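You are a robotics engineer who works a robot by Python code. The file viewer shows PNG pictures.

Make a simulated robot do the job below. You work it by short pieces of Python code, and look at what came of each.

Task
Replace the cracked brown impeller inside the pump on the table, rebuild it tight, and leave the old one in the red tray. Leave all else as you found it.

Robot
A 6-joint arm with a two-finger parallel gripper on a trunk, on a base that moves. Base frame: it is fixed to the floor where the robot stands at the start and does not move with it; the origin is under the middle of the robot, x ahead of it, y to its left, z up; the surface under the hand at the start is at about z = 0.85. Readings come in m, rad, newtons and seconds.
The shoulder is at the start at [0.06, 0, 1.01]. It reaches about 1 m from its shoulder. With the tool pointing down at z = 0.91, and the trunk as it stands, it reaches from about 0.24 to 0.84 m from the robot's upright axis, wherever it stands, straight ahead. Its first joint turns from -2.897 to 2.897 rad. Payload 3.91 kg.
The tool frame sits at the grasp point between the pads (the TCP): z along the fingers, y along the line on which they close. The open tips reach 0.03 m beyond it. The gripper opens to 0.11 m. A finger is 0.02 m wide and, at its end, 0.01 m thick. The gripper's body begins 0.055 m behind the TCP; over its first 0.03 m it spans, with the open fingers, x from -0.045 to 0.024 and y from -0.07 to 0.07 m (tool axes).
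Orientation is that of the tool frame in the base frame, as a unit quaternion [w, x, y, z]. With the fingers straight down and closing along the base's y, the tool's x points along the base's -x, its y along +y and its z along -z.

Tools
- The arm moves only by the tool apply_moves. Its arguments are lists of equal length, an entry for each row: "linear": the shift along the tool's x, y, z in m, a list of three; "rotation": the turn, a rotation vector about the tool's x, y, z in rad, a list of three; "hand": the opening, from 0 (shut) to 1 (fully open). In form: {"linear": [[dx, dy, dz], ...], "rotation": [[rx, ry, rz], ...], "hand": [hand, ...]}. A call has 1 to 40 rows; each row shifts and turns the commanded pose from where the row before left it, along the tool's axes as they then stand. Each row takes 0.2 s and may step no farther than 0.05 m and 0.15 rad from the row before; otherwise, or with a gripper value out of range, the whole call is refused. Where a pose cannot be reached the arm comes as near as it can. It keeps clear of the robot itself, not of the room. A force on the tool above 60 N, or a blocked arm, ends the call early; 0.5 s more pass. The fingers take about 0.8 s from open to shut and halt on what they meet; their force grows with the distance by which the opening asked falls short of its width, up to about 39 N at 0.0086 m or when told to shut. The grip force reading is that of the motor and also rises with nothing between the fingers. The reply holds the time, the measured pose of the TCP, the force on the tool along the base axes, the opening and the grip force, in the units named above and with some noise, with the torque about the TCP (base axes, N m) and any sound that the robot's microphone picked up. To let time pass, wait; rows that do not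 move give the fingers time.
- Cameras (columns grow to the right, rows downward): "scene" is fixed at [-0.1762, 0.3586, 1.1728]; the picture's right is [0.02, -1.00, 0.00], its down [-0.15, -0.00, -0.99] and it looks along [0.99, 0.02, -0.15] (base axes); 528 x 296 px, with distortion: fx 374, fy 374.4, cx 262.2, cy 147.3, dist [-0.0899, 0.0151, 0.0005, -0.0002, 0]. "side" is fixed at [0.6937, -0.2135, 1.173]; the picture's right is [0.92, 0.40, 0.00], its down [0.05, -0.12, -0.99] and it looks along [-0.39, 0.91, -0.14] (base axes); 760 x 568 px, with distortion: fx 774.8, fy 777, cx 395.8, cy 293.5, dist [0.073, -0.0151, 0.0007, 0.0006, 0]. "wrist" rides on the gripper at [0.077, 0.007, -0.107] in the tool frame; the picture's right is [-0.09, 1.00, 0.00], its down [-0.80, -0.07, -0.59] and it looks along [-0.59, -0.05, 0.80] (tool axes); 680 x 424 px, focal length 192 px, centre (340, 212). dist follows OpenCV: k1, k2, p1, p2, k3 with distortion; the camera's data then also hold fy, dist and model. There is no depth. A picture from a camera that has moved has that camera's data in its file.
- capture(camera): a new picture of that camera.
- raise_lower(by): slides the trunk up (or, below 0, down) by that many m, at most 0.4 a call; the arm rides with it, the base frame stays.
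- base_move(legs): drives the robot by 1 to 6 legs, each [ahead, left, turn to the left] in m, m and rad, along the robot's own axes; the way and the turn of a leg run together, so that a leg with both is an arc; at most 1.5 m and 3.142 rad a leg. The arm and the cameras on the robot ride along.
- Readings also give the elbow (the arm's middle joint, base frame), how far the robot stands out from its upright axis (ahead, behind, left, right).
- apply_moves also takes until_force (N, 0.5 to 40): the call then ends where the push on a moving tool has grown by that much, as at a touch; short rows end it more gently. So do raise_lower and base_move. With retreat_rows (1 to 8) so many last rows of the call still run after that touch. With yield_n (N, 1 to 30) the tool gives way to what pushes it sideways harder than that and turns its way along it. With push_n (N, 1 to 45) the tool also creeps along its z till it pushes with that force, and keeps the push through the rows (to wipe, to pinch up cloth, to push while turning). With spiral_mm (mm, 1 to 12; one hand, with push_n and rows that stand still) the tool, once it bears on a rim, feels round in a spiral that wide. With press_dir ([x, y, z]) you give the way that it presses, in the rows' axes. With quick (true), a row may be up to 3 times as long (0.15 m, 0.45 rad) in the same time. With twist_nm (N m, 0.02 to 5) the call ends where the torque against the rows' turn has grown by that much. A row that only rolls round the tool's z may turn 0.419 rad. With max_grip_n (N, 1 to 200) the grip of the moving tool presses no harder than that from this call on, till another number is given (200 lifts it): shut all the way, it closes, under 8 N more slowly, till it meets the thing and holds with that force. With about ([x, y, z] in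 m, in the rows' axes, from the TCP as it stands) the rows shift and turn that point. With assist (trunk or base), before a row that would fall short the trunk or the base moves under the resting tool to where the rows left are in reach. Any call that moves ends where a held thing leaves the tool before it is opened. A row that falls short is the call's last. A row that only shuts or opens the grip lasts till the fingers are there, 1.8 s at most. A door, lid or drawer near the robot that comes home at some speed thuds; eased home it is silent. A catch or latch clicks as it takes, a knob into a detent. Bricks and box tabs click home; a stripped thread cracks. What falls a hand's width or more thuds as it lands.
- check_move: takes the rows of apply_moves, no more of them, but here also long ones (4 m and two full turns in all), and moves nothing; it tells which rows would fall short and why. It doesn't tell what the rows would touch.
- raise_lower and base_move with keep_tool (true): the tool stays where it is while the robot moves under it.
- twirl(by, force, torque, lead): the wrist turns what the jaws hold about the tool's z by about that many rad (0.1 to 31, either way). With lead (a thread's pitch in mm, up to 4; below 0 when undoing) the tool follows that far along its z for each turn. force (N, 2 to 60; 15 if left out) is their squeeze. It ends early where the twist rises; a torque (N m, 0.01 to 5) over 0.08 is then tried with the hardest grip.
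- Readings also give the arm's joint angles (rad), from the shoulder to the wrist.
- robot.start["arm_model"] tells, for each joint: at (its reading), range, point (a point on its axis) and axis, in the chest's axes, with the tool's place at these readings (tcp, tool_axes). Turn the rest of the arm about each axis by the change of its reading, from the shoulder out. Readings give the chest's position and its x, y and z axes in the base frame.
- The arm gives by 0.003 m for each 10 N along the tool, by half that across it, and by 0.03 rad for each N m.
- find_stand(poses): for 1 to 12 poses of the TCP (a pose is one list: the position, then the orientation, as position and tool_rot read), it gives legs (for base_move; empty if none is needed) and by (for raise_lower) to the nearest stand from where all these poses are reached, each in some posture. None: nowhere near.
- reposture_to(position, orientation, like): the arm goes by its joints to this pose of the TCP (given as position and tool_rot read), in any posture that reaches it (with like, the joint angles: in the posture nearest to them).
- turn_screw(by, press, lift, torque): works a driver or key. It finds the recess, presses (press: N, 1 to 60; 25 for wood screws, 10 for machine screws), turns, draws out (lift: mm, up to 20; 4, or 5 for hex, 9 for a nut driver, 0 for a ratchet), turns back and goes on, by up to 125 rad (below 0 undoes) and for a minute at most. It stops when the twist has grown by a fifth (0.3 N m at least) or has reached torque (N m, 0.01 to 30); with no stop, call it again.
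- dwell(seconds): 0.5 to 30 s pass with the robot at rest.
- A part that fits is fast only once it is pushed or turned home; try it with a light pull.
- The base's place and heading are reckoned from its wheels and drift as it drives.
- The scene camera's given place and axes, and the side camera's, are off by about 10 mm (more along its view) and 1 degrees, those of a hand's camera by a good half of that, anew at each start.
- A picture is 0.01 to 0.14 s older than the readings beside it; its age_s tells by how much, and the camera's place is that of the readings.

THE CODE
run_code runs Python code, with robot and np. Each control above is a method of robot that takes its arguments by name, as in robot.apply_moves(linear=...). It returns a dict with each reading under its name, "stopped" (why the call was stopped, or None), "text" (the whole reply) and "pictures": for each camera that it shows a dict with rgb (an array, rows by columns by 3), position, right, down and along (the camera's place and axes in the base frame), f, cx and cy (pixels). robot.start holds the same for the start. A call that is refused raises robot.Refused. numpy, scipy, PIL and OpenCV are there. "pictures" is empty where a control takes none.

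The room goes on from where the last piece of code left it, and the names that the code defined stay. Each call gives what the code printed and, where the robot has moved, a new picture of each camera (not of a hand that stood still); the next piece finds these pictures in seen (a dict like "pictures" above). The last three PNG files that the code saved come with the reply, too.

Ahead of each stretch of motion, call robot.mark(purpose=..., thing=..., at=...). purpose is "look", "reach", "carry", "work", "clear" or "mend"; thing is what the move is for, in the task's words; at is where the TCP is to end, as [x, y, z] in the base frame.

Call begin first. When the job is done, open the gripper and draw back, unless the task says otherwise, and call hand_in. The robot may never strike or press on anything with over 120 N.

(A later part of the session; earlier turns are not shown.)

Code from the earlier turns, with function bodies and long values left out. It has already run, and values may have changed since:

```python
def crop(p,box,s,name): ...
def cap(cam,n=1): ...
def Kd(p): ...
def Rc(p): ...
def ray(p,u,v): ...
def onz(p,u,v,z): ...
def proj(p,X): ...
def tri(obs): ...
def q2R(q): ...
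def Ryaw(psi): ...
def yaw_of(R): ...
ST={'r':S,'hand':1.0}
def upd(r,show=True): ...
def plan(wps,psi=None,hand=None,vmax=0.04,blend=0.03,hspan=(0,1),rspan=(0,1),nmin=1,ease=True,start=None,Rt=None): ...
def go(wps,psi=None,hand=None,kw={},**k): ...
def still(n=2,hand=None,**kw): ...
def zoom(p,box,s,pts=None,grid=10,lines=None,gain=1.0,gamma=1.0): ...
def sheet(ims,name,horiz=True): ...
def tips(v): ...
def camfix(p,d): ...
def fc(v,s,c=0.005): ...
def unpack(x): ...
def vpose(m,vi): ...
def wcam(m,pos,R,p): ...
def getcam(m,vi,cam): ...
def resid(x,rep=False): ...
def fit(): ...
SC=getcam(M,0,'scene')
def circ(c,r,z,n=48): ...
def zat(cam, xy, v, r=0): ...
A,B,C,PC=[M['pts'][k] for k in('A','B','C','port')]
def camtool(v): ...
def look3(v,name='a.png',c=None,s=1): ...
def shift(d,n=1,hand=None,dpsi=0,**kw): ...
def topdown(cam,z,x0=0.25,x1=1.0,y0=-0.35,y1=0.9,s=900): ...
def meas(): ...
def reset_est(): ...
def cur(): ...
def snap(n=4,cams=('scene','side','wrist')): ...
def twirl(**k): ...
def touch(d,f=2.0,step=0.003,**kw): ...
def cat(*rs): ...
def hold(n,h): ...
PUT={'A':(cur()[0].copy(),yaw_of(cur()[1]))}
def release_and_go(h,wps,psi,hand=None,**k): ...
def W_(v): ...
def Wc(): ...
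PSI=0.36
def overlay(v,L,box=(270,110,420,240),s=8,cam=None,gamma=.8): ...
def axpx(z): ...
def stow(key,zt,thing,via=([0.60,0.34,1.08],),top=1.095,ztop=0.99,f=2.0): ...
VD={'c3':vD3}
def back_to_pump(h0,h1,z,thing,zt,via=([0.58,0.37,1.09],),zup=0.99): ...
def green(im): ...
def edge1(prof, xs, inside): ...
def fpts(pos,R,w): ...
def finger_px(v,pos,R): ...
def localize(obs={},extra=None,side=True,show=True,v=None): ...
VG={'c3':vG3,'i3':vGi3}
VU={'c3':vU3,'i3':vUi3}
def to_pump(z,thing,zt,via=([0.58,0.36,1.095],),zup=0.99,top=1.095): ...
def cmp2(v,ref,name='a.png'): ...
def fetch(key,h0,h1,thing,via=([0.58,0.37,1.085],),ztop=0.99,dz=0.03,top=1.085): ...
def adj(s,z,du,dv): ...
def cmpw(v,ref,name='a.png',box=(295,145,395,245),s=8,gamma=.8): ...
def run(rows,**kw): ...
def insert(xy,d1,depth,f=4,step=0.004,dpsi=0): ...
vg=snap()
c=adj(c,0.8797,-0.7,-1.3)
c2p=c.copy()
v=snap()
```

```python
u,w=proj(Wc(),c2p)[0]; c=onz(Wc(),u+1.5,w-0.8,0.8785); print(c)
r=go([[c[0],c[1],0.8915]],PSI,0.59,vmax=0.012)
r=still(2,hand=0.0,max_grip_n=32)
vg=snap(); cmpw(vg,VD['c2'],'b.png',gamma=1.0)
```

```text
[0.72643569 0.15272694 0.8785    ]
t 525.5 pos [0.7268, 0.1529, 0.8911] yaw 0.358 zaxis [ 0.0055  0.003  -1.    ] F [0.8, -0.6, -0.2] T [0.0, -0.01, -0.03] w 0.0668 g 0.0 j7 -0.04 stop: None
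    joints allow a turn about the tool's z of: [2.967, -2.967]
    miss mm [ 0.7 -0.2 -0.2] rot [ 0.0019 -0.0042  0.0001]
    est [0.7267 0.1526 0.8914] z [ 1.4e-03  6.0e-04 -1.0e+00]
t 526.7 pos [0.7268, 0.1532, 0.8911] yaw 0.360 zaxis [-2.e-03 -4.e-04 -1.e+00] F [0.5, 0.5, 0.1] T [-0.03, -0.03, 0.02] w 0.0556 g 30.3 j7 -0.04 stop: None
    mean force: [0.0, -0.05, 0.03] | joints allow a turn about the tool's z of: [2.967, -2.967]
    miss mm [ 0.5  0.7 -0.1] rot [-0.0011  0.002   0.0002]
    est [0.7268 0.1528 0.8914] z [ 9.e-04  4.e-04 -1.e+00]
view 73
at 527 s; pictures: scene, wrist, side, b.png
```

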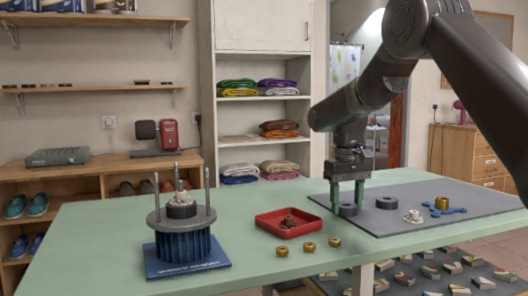

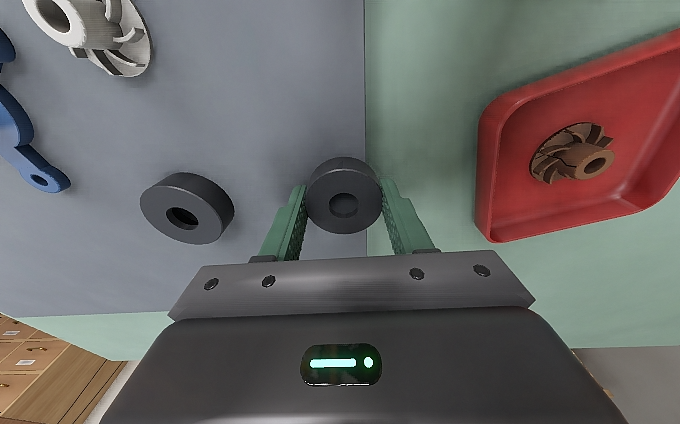

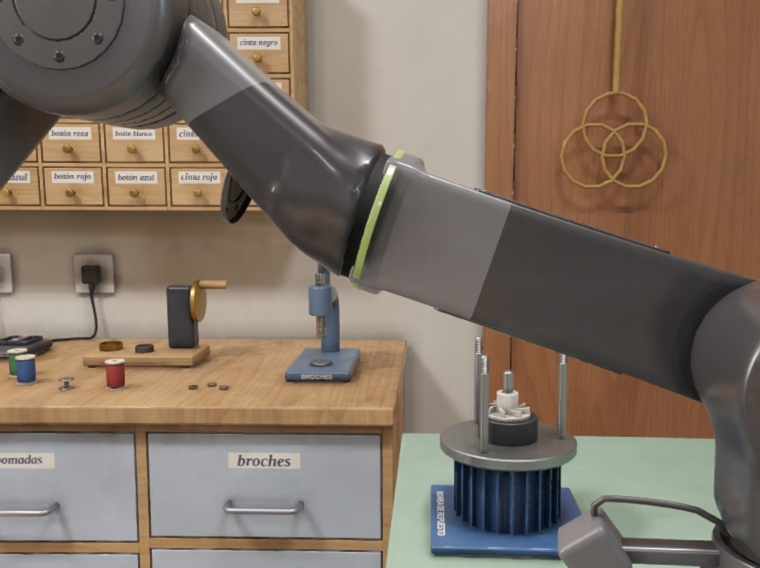

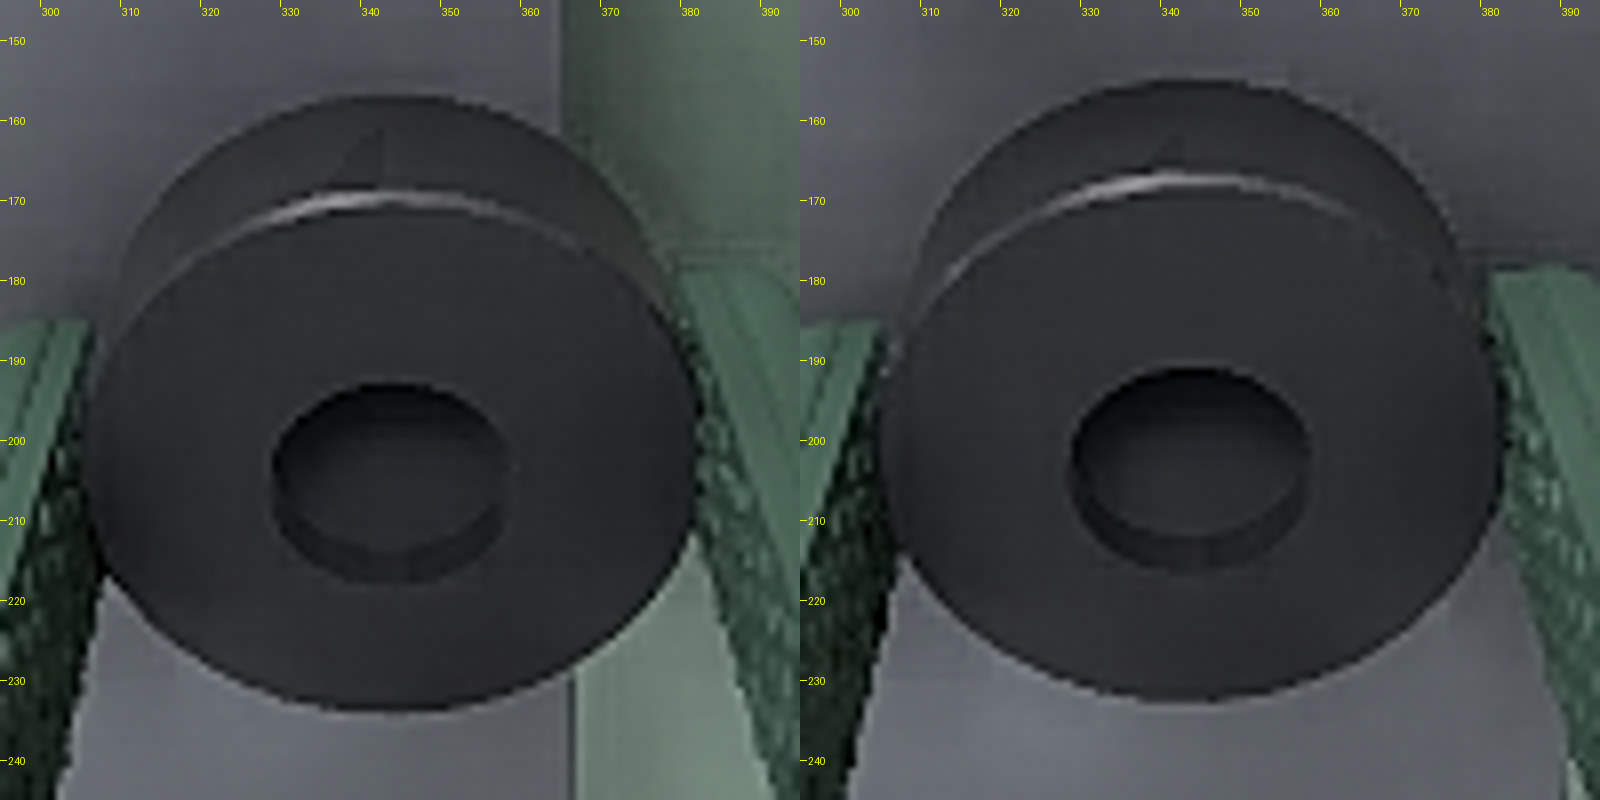

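```python
def to_pump(z,thing,zt,via=([0.58,0.38,1.075],),zup=0.96,top=1.088,vmax=0.032):
    p,R=cur()
    robot.mark(purpose='carry',thing=thing,at=[PC[0],PC[1],zt])
    rows=plan([[p[0],p[1],zup],*via,[PC[0],PC[1],top],[PC[0],PC[1],z]],PSI,vmax=vmax,blend=[0.04]+[0.06]*len(via)+[0.018])
    r=run(rows); assert not r['stopped']
    return snap()
v=to_pump(1.043,'second stage casing',0.993,via=([0.58,0.39,1.085],))
cmp2(v,VU['c2'])
sheet([overlay(v,[circ(n,.0035,1.0257) for n in(A,B,C)],box=(260,115,430,260))],'c.png')
```

```text
t 531.2 pos [0.5025, 0.5106, 1.0435] yaw 0.360 zaxis [-2.e-03 -4.e-04 -1.e+00] F [0.1, 0.3, 0.2] T [-0.01, 0.02, -0.02] w 0.0556 g 31.4 j7 0.592 stop: None
    joints allow a turn about the tool's z of: [2.269, -3.491]
    miss mm [-0.1  0.5 -0.4] rot [ 0.0002  0.0006 -0.    ]
    est [0.5031 0.5111 1.0428] z [-1.e-04  1.e-04 -1.e+00]
view 74
at 531 s; pictures: scene, wrist, side, a.png, c.png
```

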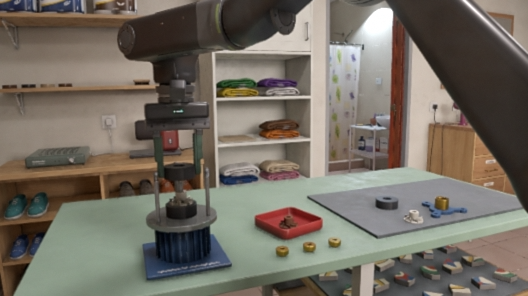

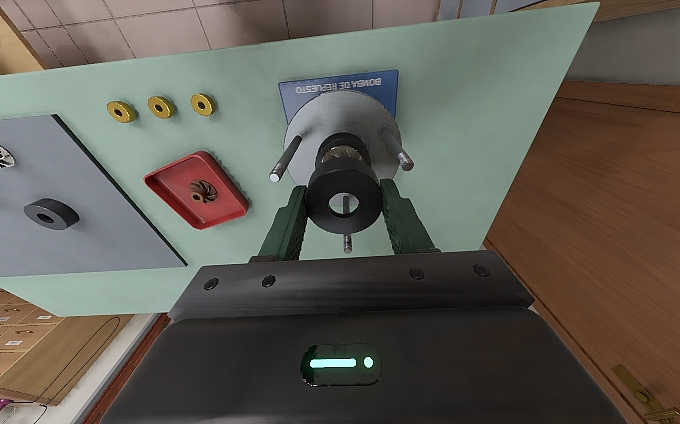

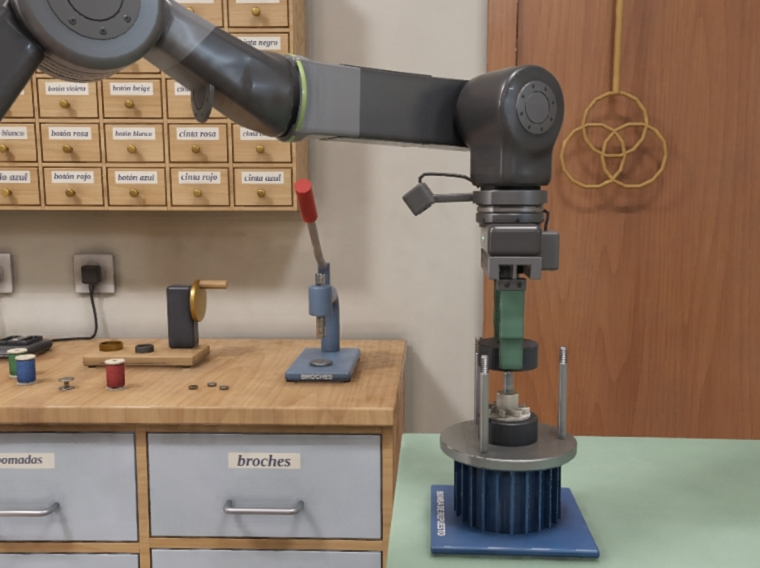

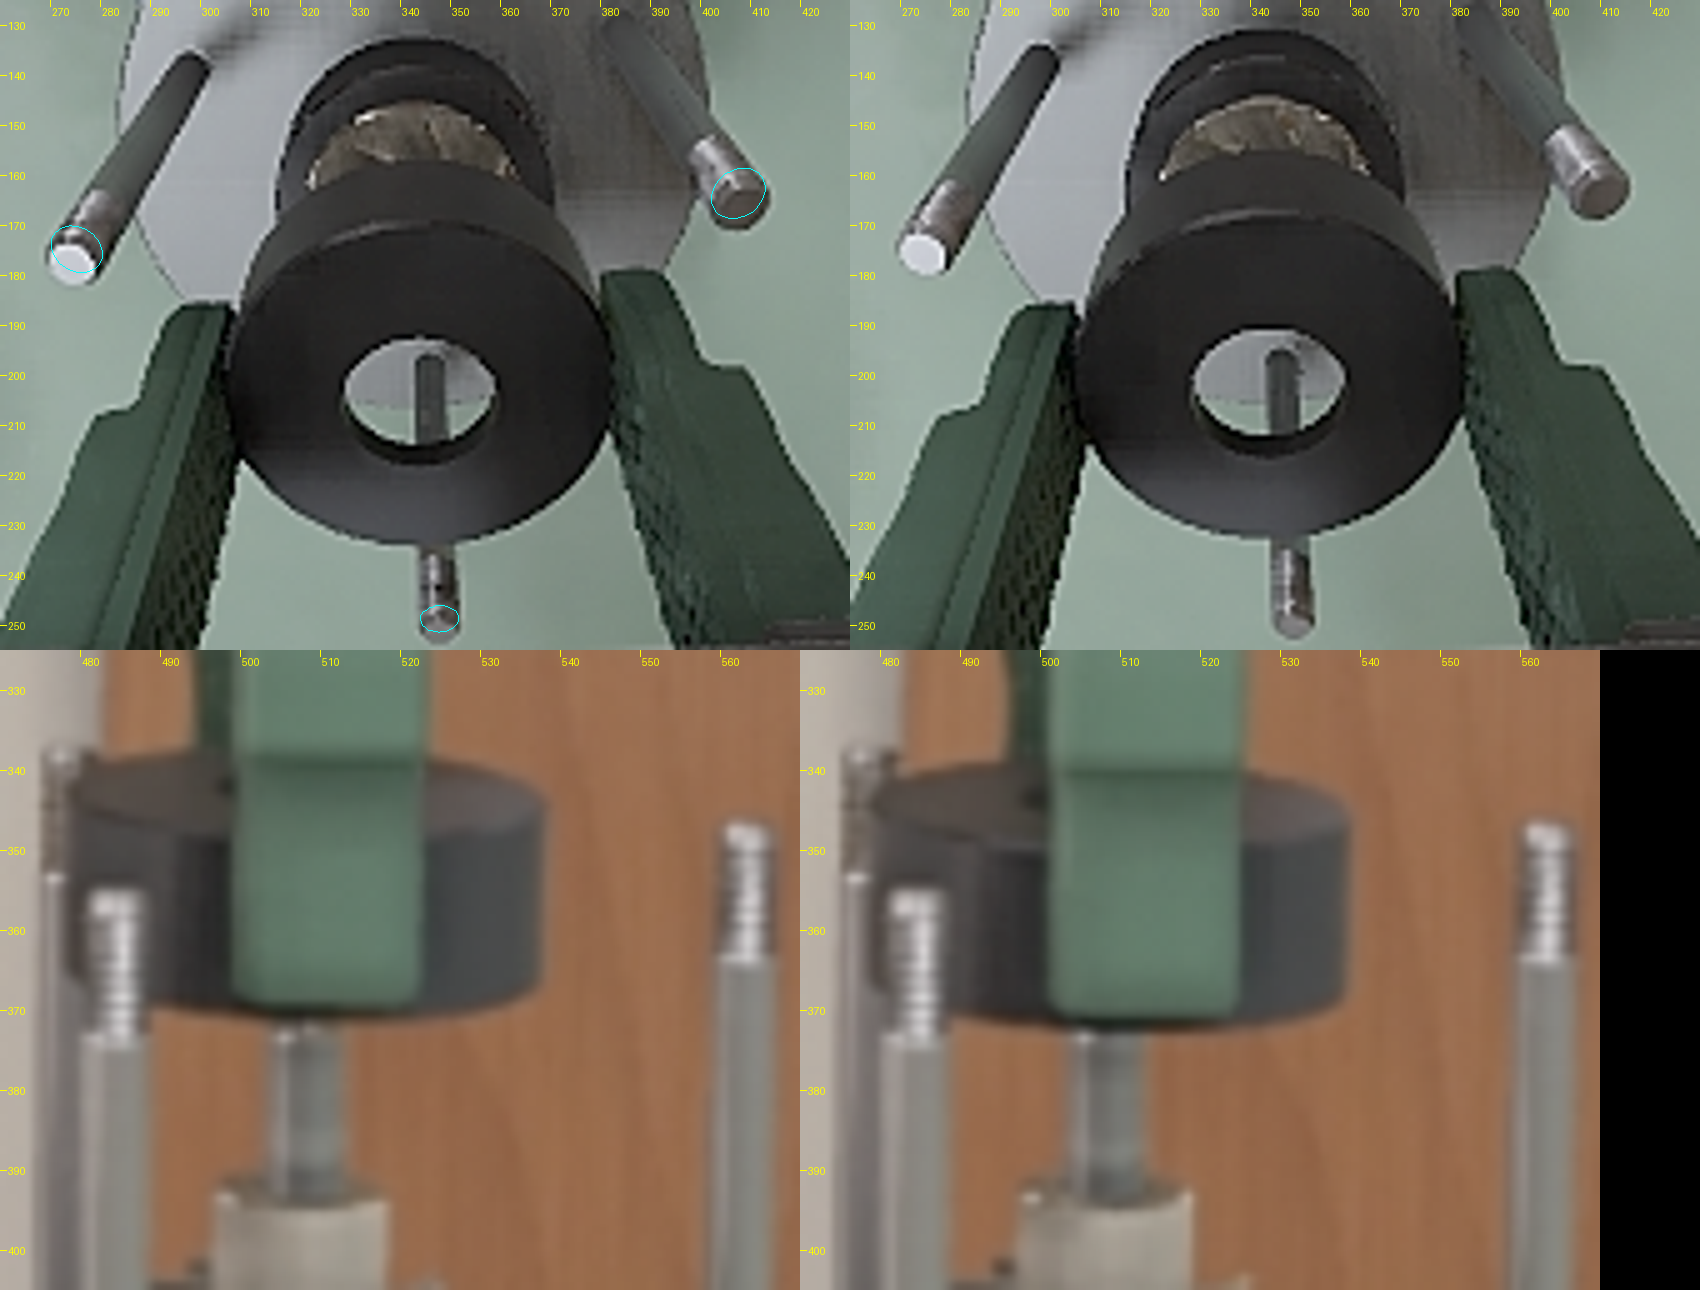

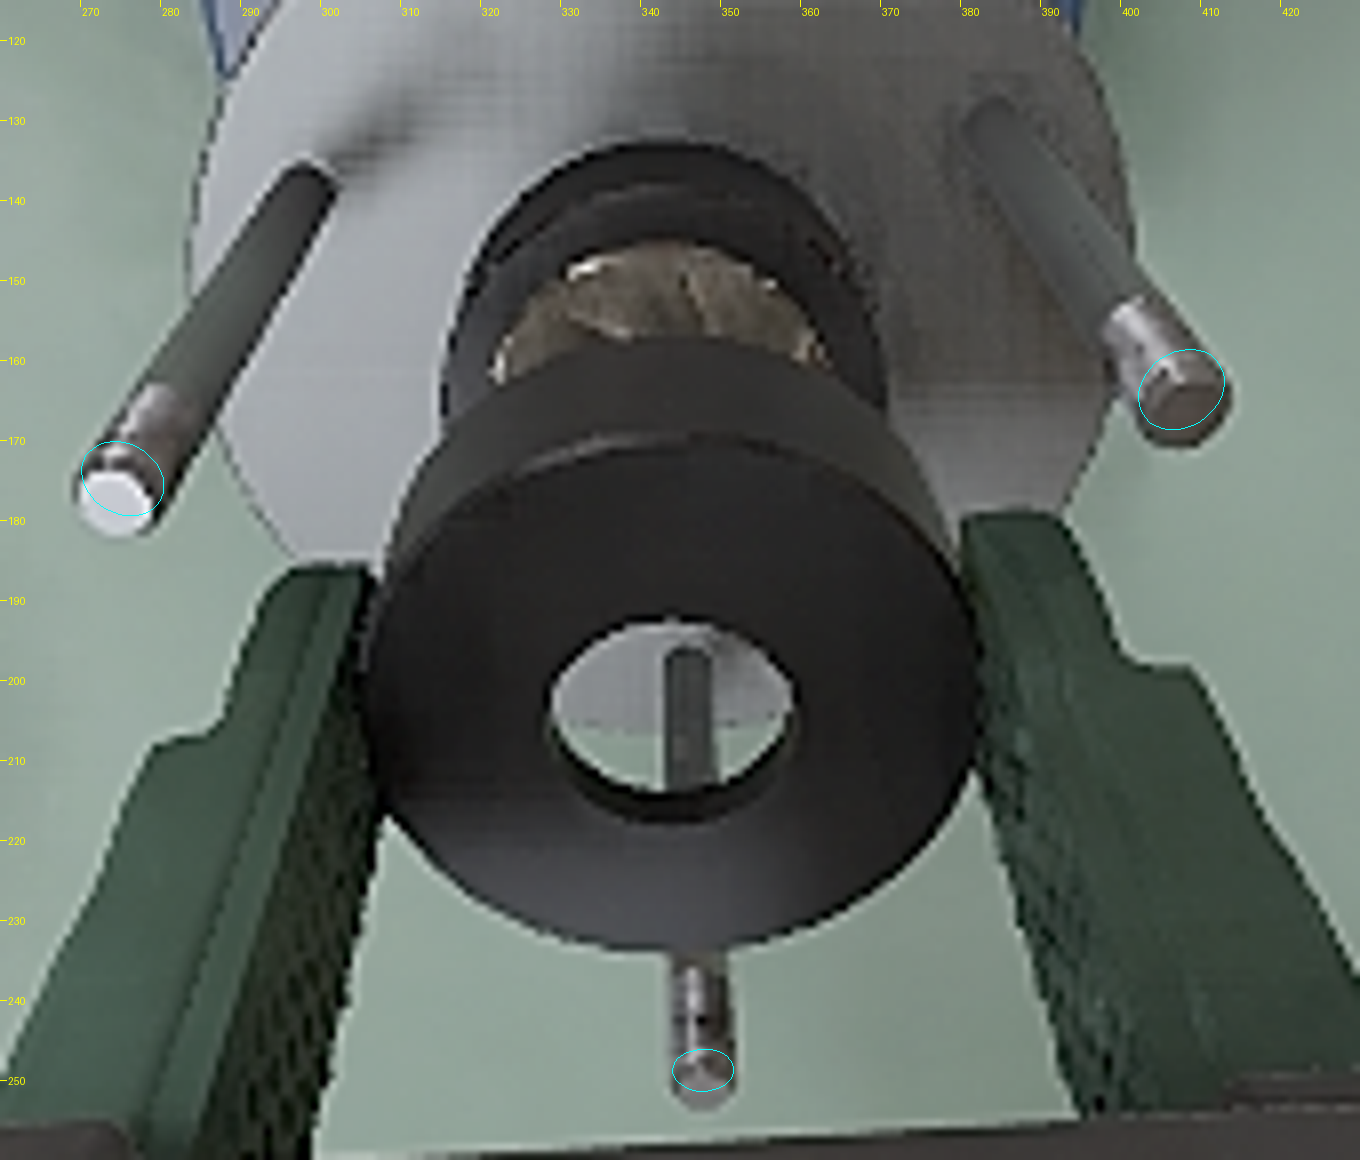

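```python
ST['est']=localize(dict(A=(274.4,177.6),B=(408,165.8),C=(347.9,250.3)))
p=cur()[0]
r=insert([p[0]+0.0003,p[1]-0.0001],0.008,p[2]-0.989)
v=snap(); look3(v,'b.png'); ST['est']=localize()
cmpw(v,VG['c2'],box=(295,140,395,240))
```

```text
loc shift mm [-1.  -0.1 -1.5] rot [ 0.0011 -0.0014 -0.0021] res [ 0.4 -0.3 -0.3  0.1 -0.   0.3  0.1  0.1] -> [0.5021 0.511  1.0413]
t 534.4 pos [0.5028, 0.5127, 1.0003] yaw 0.360 zaxis [-2.e-03 -4.e-04 -1.e+00] F [0.1, 0.0, 1.0] T [-0.02, 0.03, -0.01] w 0.0556 g 30.7 j7 0.593 stop: stopped in row 14: the force on the tool changed by as much as was asked; the commanded pose now lies on the row's line, as far along as the tool got
    joints allow a turn about the tool's z of: [2.269, -3.491] | stopped in row 14: the force on the tool changed by as much as was asked; the commanded pose now lies on the row's line, as far along as the tool got
    est [0.5032 0.5117 0.9998] z [-9.e-04 -1.e-04 -1.e+00]
view 75
loc shift mm [-0.5 -0.3 -0.4] rot [ 0.  0. -0.] res [ 0. -0.] -> [0.5027 0.5114 0.9994]
at 534 s; pictures: scene, wrist, side, b.png, a.png
```

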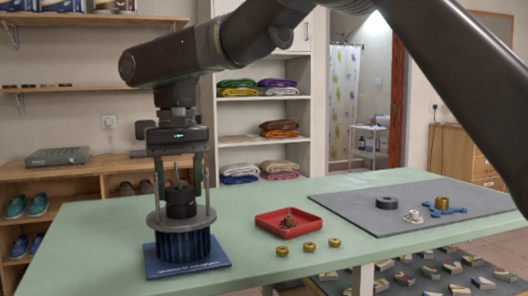

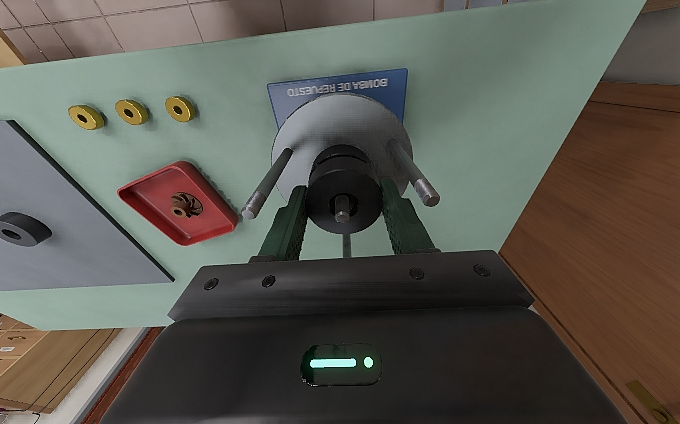

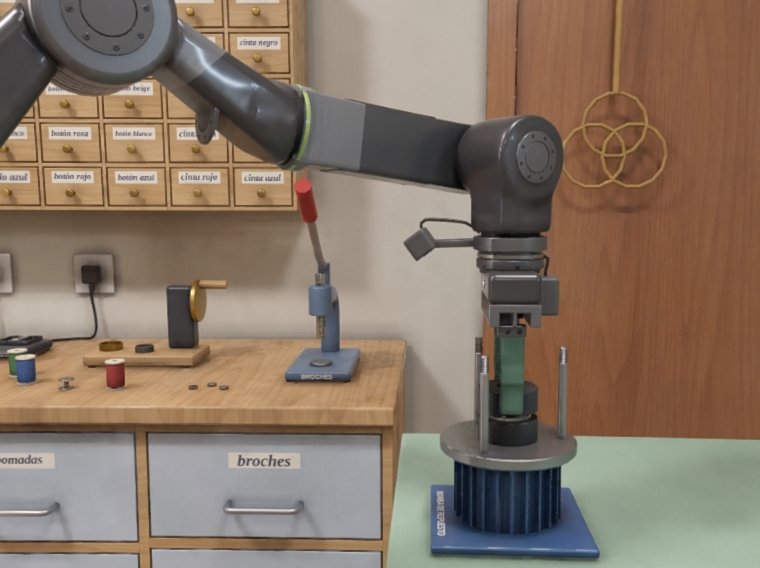

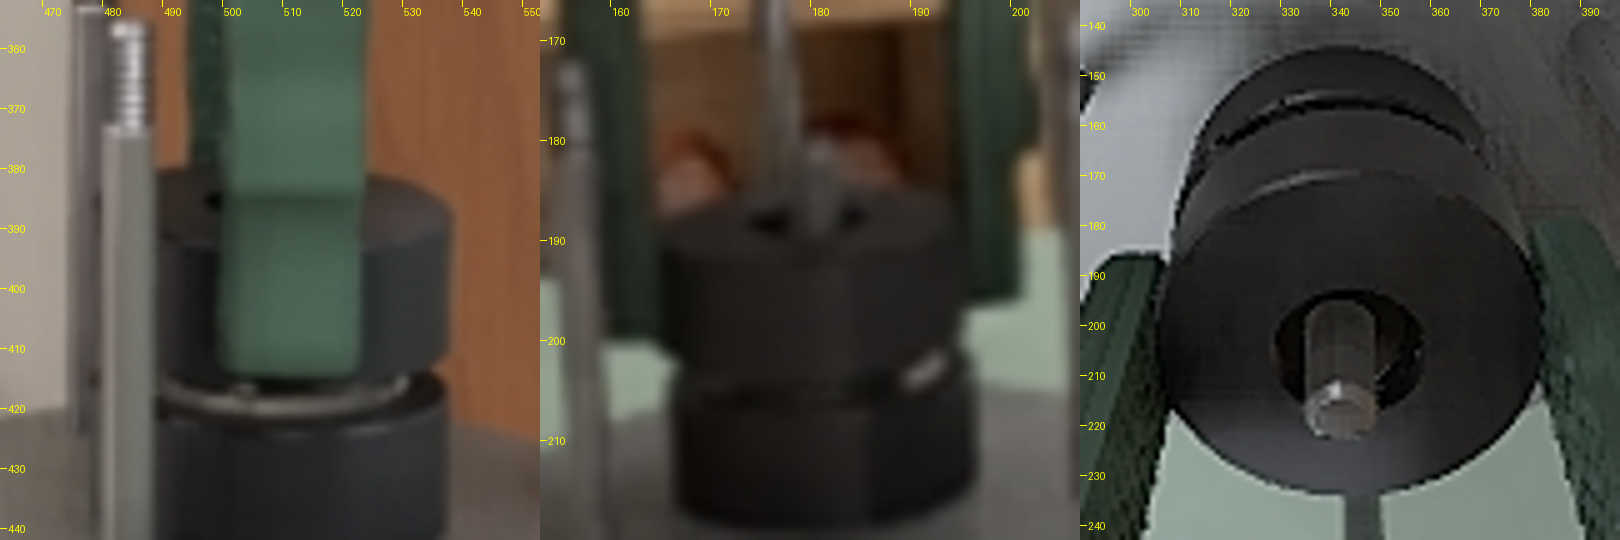

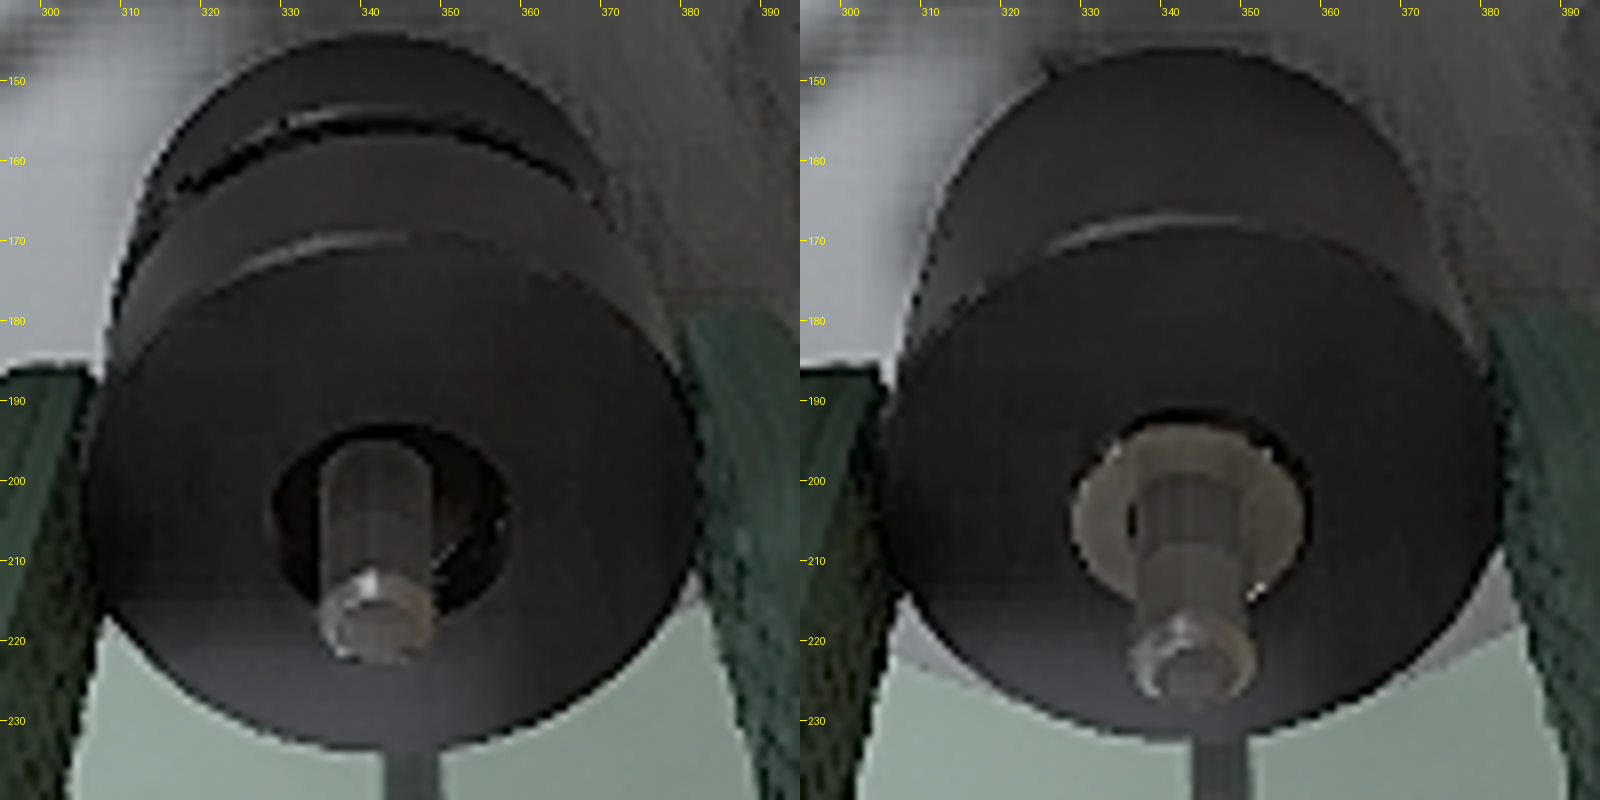

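```python
p,R=cur(); d=R@np.array([0.0008,-0.0014,0])
r=insert([p[0]+d[0],p[1]+d[1]],0.0,0.011,step=0.003)
v=snap(); look3(v,'b.png'); ST['est']=localize()
cmpw(v,VG['c2'],box=(295,140,395,240))
```

```text
t 536.4 pos [0.5017, 0.5084, 0.993] yaw 0.360 zaxis [-2.e-03 -4.e-04 -1.e+00] F [0.7, 0.4, 0.6] T [-0.01, -0.02, 0.02] w 0.0556 g 31.1 j7 0.592 stop: stopped in row 6: the force on the tool changed by as much as was asked; the commanded pose now lies on the row's line, as far along as the tool got
    joints allow a turn about the tool's z of: [2.269, -3.491] | stopped in row 6: the force on the tool changed by as much as was asked; the commanded pose now lies on the row's line, as far along as the tool got
    est [0.5029 0.5091 0.9928] z [-8.e-04  0.e+00 -1.e+00]
view 76
loc shift mm [-0.3 -0.   0.1] rot [-0.  0. -0.] res [0. 0.] -> [0.5026 0.5091 0.9929]
at 536 s; pictures: scene, wrist, side, b.png, a.png
```

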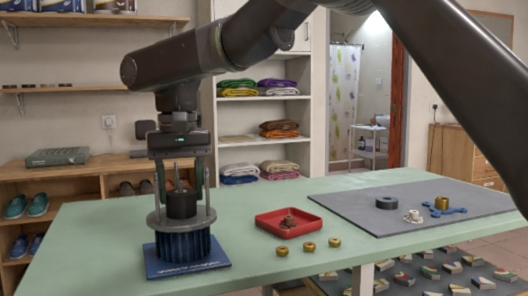

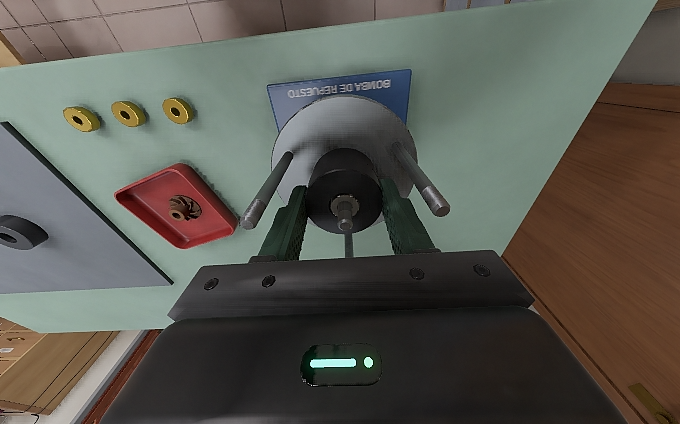

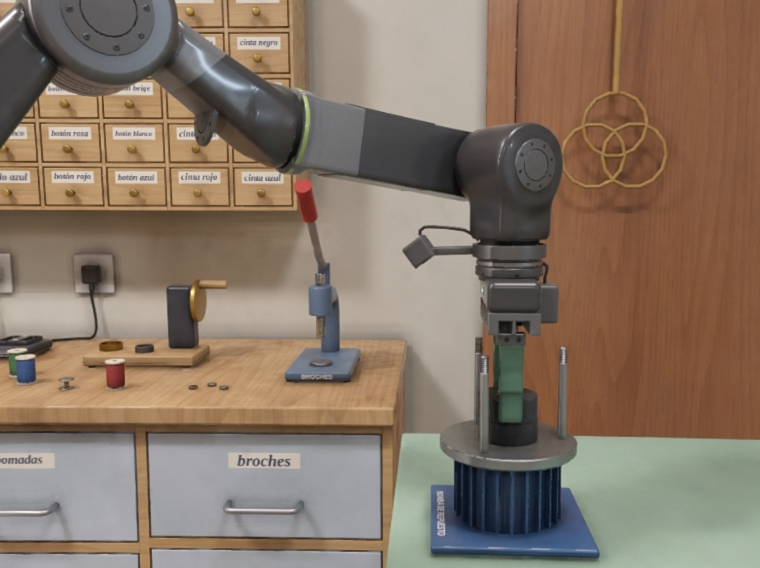

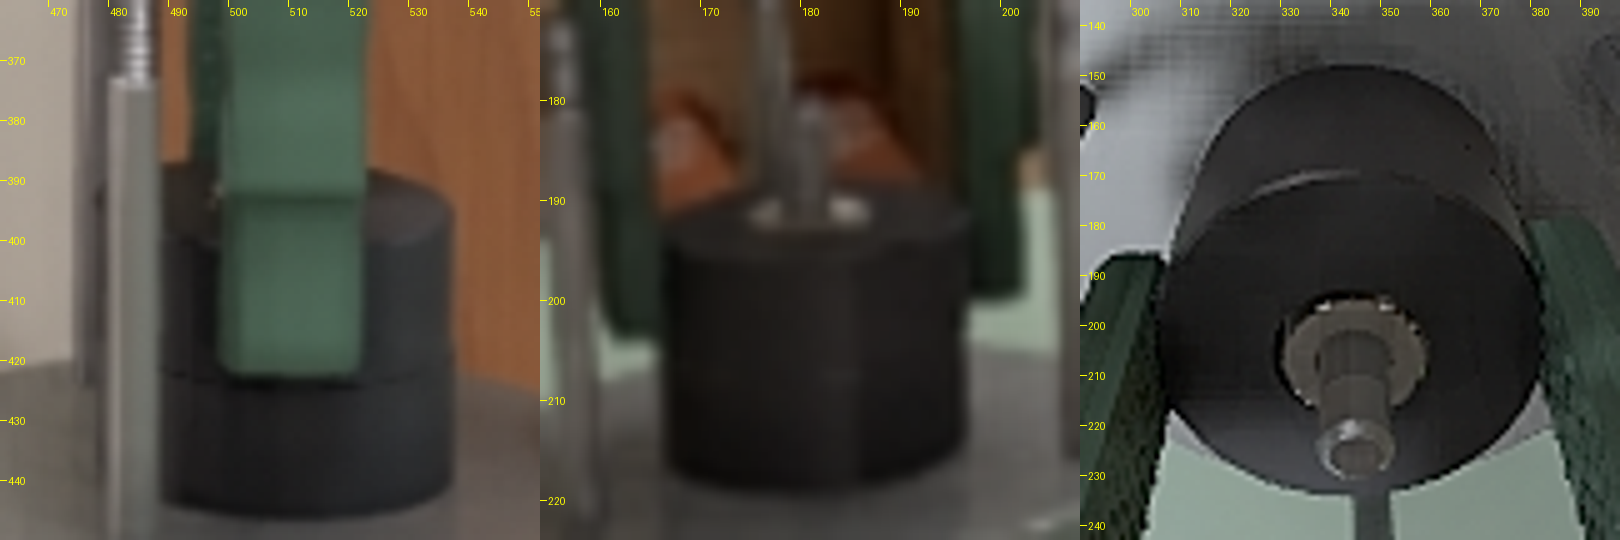

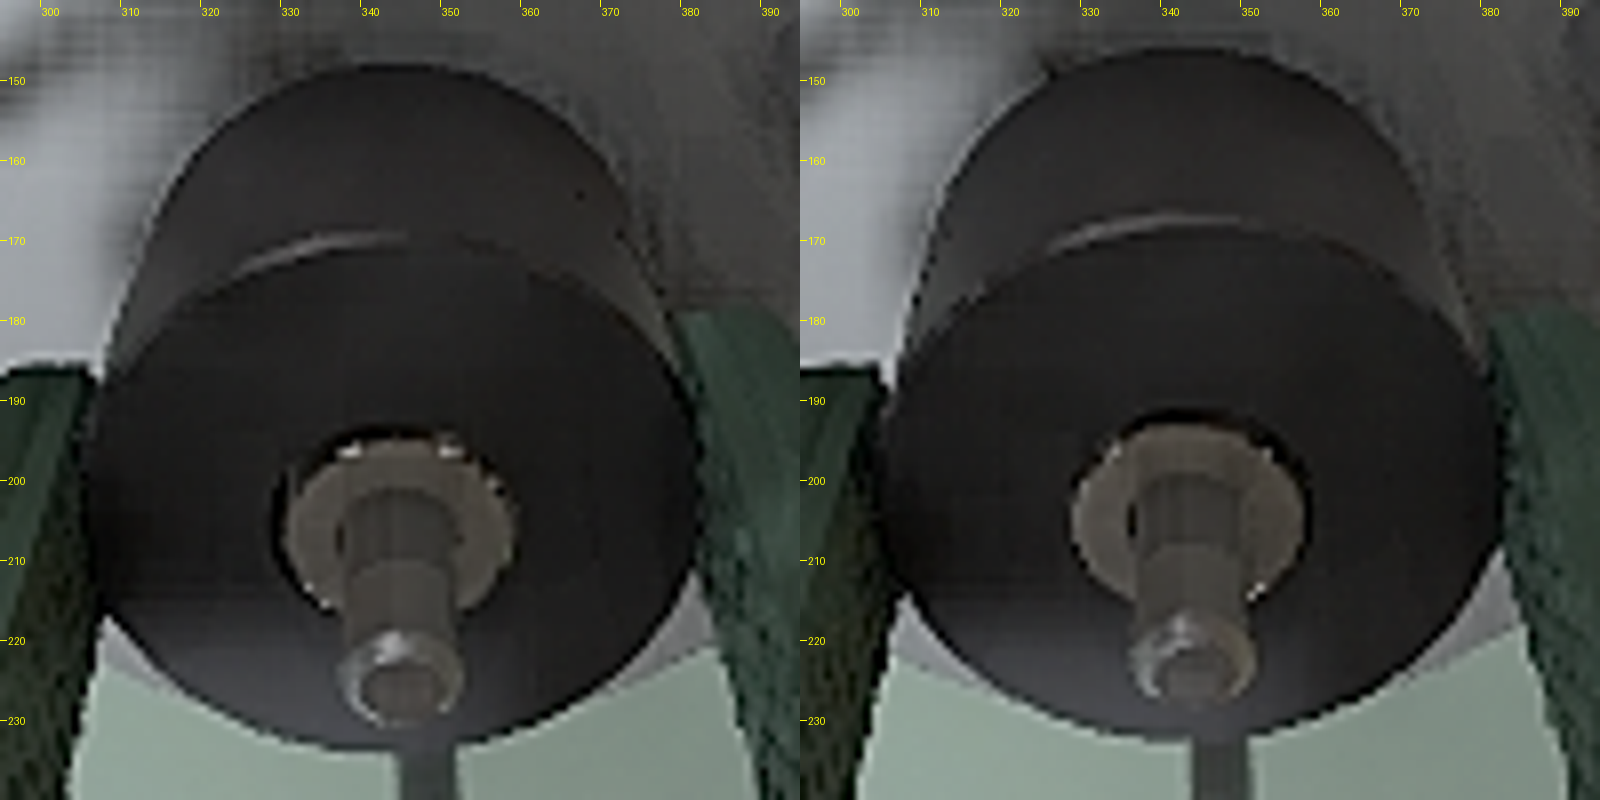

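```python
v=fetch('i3',0.60,0.29,'top impeller',via=([0.57,0.36,1.08],),dz=0.028)
s=PUT['i3'][0]
sheet([overlay(v,[circ(s,.0215,0.860),circ(s,.0102,0.8795),circ(s,.0055,0.8795)],box=(300,135,390,215),s=10,gamma=1.3)],'a.png')
sheet([zoom(x['side'],(470,355,570,460),7,gamma=.8) for x in(v,VD['i3'])],'b.png')
```

```text
t 541.4 pos [0.6658, 0.0074, 0.9284] yaw 0.362 zaxis [-0.0016 -0.0023 -1.    ] F [-0.2, 0.7, -0.3] T [0.01, -0.02, 0.01] w 0.0316 g 0.1 j7 -0.241 stop: None
    joints allow a turn about the tool's z of: [3.142, -2.618]
    miss mm [0.  0.3 1.2] rot [-0.0026  0.001   0.0015]
    est [0.6658 0.0064 0.9282] z [-5.0e-04 -1.3e-03 -1.0e+00]
view 77
at 541 s; pictures: scene, wrist, side, a.png, b.png
```

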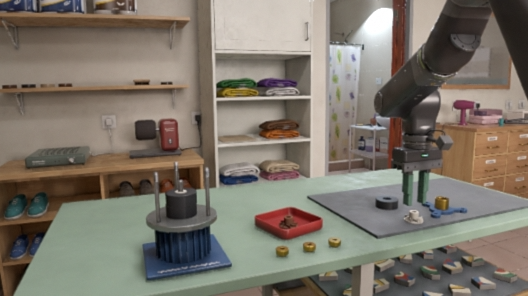

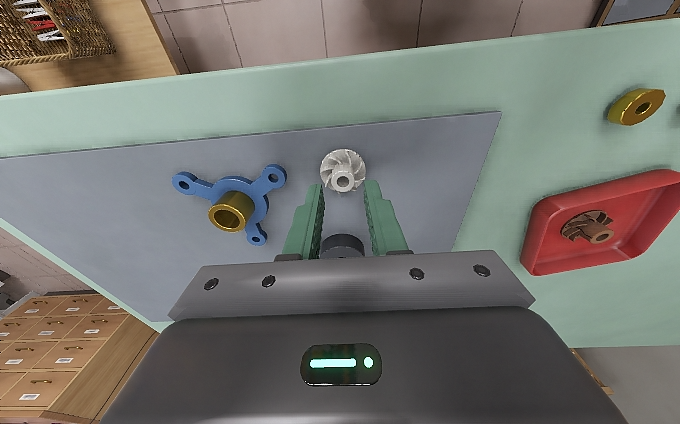

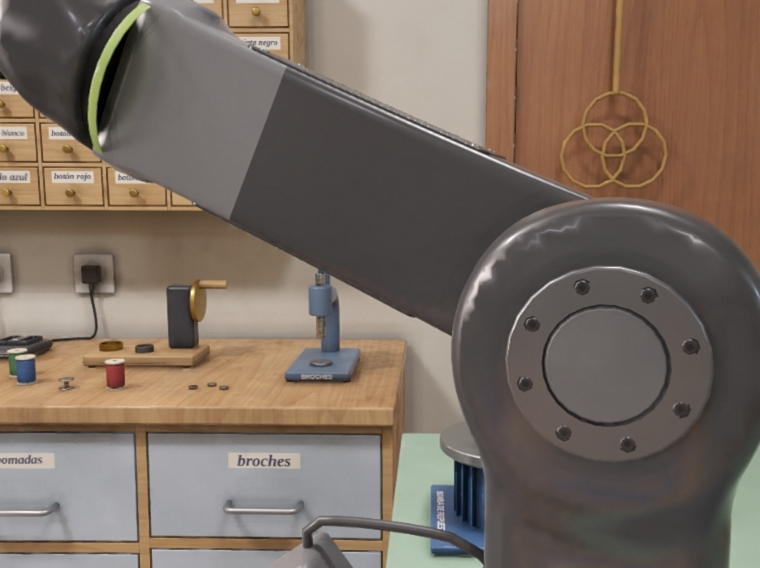

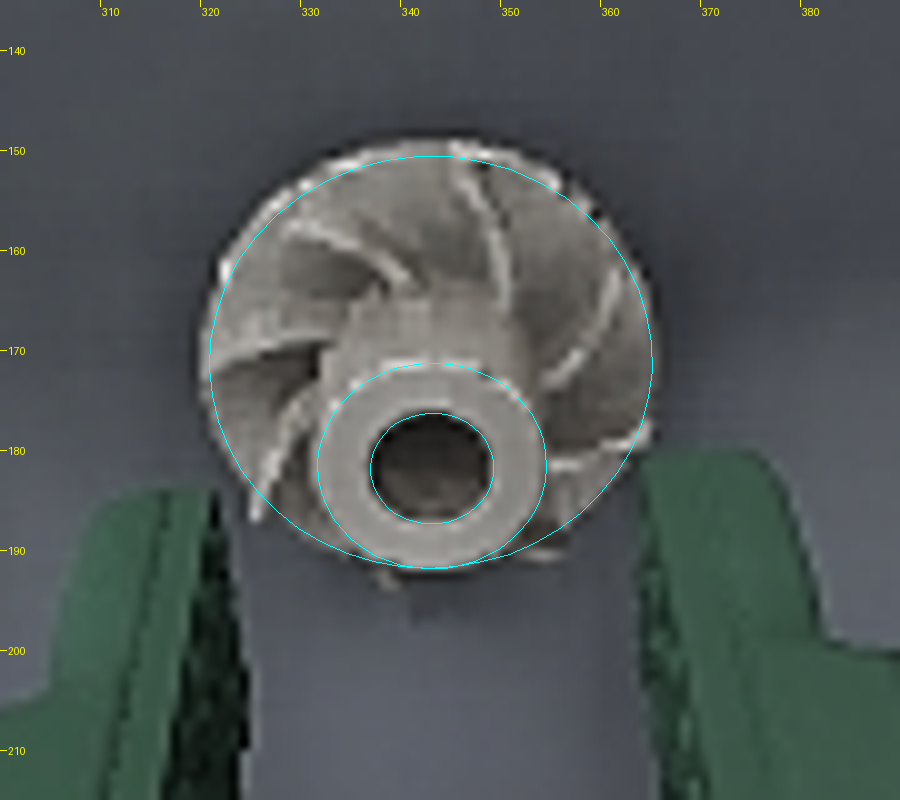

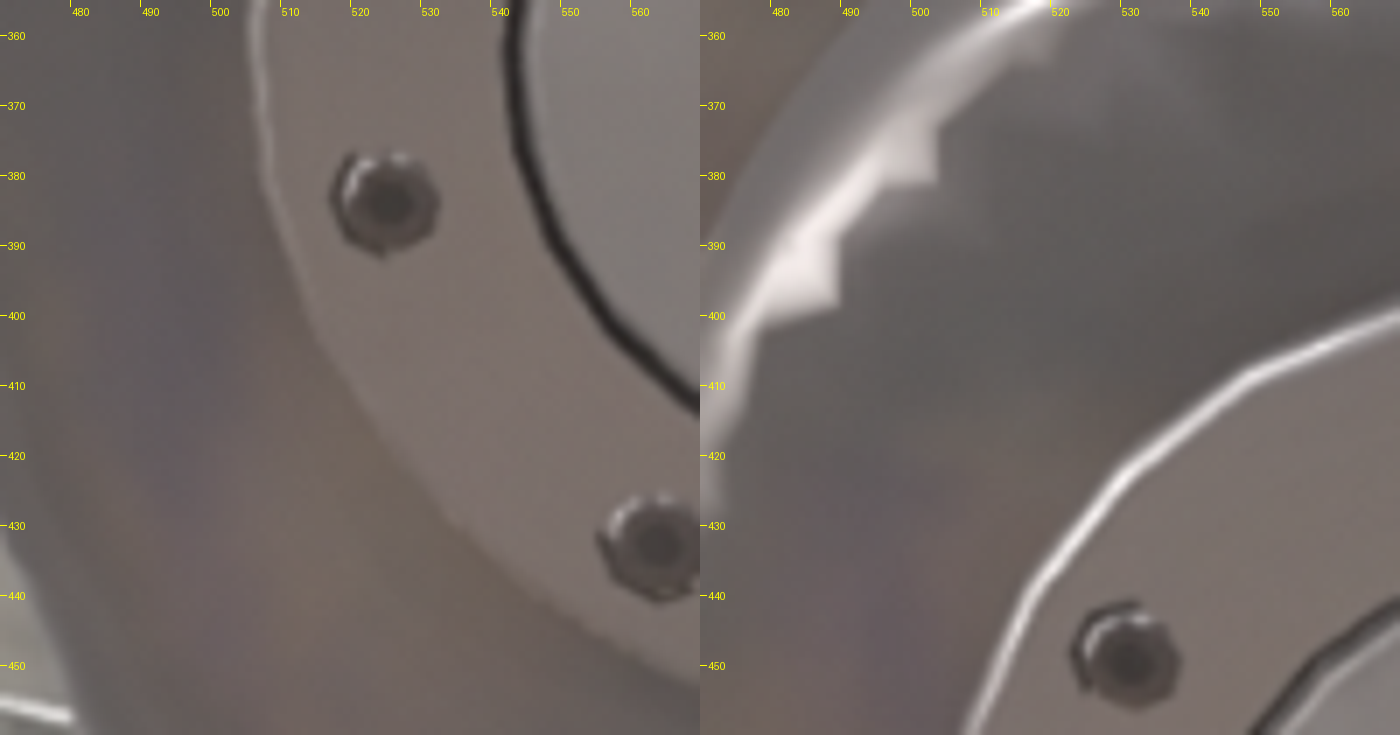

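```python
c=PUT['i3'][0]
r=go([[c[0],c[1],0.8993]],PSI,0.275,vmax=0.012)
r=still(2,hand=0.0,max_grip_n=25)
vg=snap(); cmpw(vg,VD['i3'],'b.png',box=(305,150,385,220),gamma=1.2)
v=to_pump(1.050,'top impeller',1.022,via=([0.57,0.38,1.09],),top=1.092,vmax=0.036)
cmp2(v,VU['i2'])
sheet([overlay(v,[circ(n,.0035,1.0257) for n in(A,B,C)],box=(260,115,430,260))],'c.png')
```

```text
t 542.6 pos [0.6652, 0.0073, 0.8995] yaw 0.356 zaxis [-0.0023  0.0016 -1.    ] F [0.2, 0.4, 0.1] T [0.0, -0.02, 0.01] w 0.0307 g 0.1 j7 -0.239 stop: None
    joints allow a turn about the tool's z of: [3.142, -2.618]
    miss mm [-0.   0.9 -0.3] rot [ 0.0032  0.0006 -0.0033]
    est [0.6657 0.0065 0.8992] z [-2.0e-04  1.1e-03 -1.0e+00]
t 543.6 pos [0.665, 0.0076, 0.8992] yaw 0.356 zaxis [-0.0023  0.0016 -1.    ] F [1.0, 0.3, -0.4] T [-0.02, -0.01, -0.01] w 0.0201 g 22.5 j7 -0.237 stop: None
    mean force: [0.04, -0.11, -0.05] | joints allow a turn about the tool's z of: [3.142, -2.618]
    miss mm [-0.5  0.9 -0.2] rot [ 0.0018  0.0024 -0.0021]
    est [0.6656 0.0068 0.8991] z [-8.0e-04  1.5e-03 -1.0e+00]
view 78
t 548.5 pos [0.5017, 0.5107, 1.0469] yaw 0.356 zaxis [-0.0023  0.0016 -1.    ] F [0.9, -0.6, -0.9] T [-0.05, 0.02, -0.02] w 0.0201 g 22.7 j7 0.599 stop: None
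    joints allow a turn about the tool's z of: [2.269, -3.491]
    miss mm [-1.   0.4 -2.5] rot [ 0.0017  0.0016 -0.0035]
    est [0.5026 0.511  1.0483] z [-4.e-04  4.e-04 -1.e+00]
view 79
at 549 s; pictures: scene, wrist, side, b.png, a.png, c.png
```

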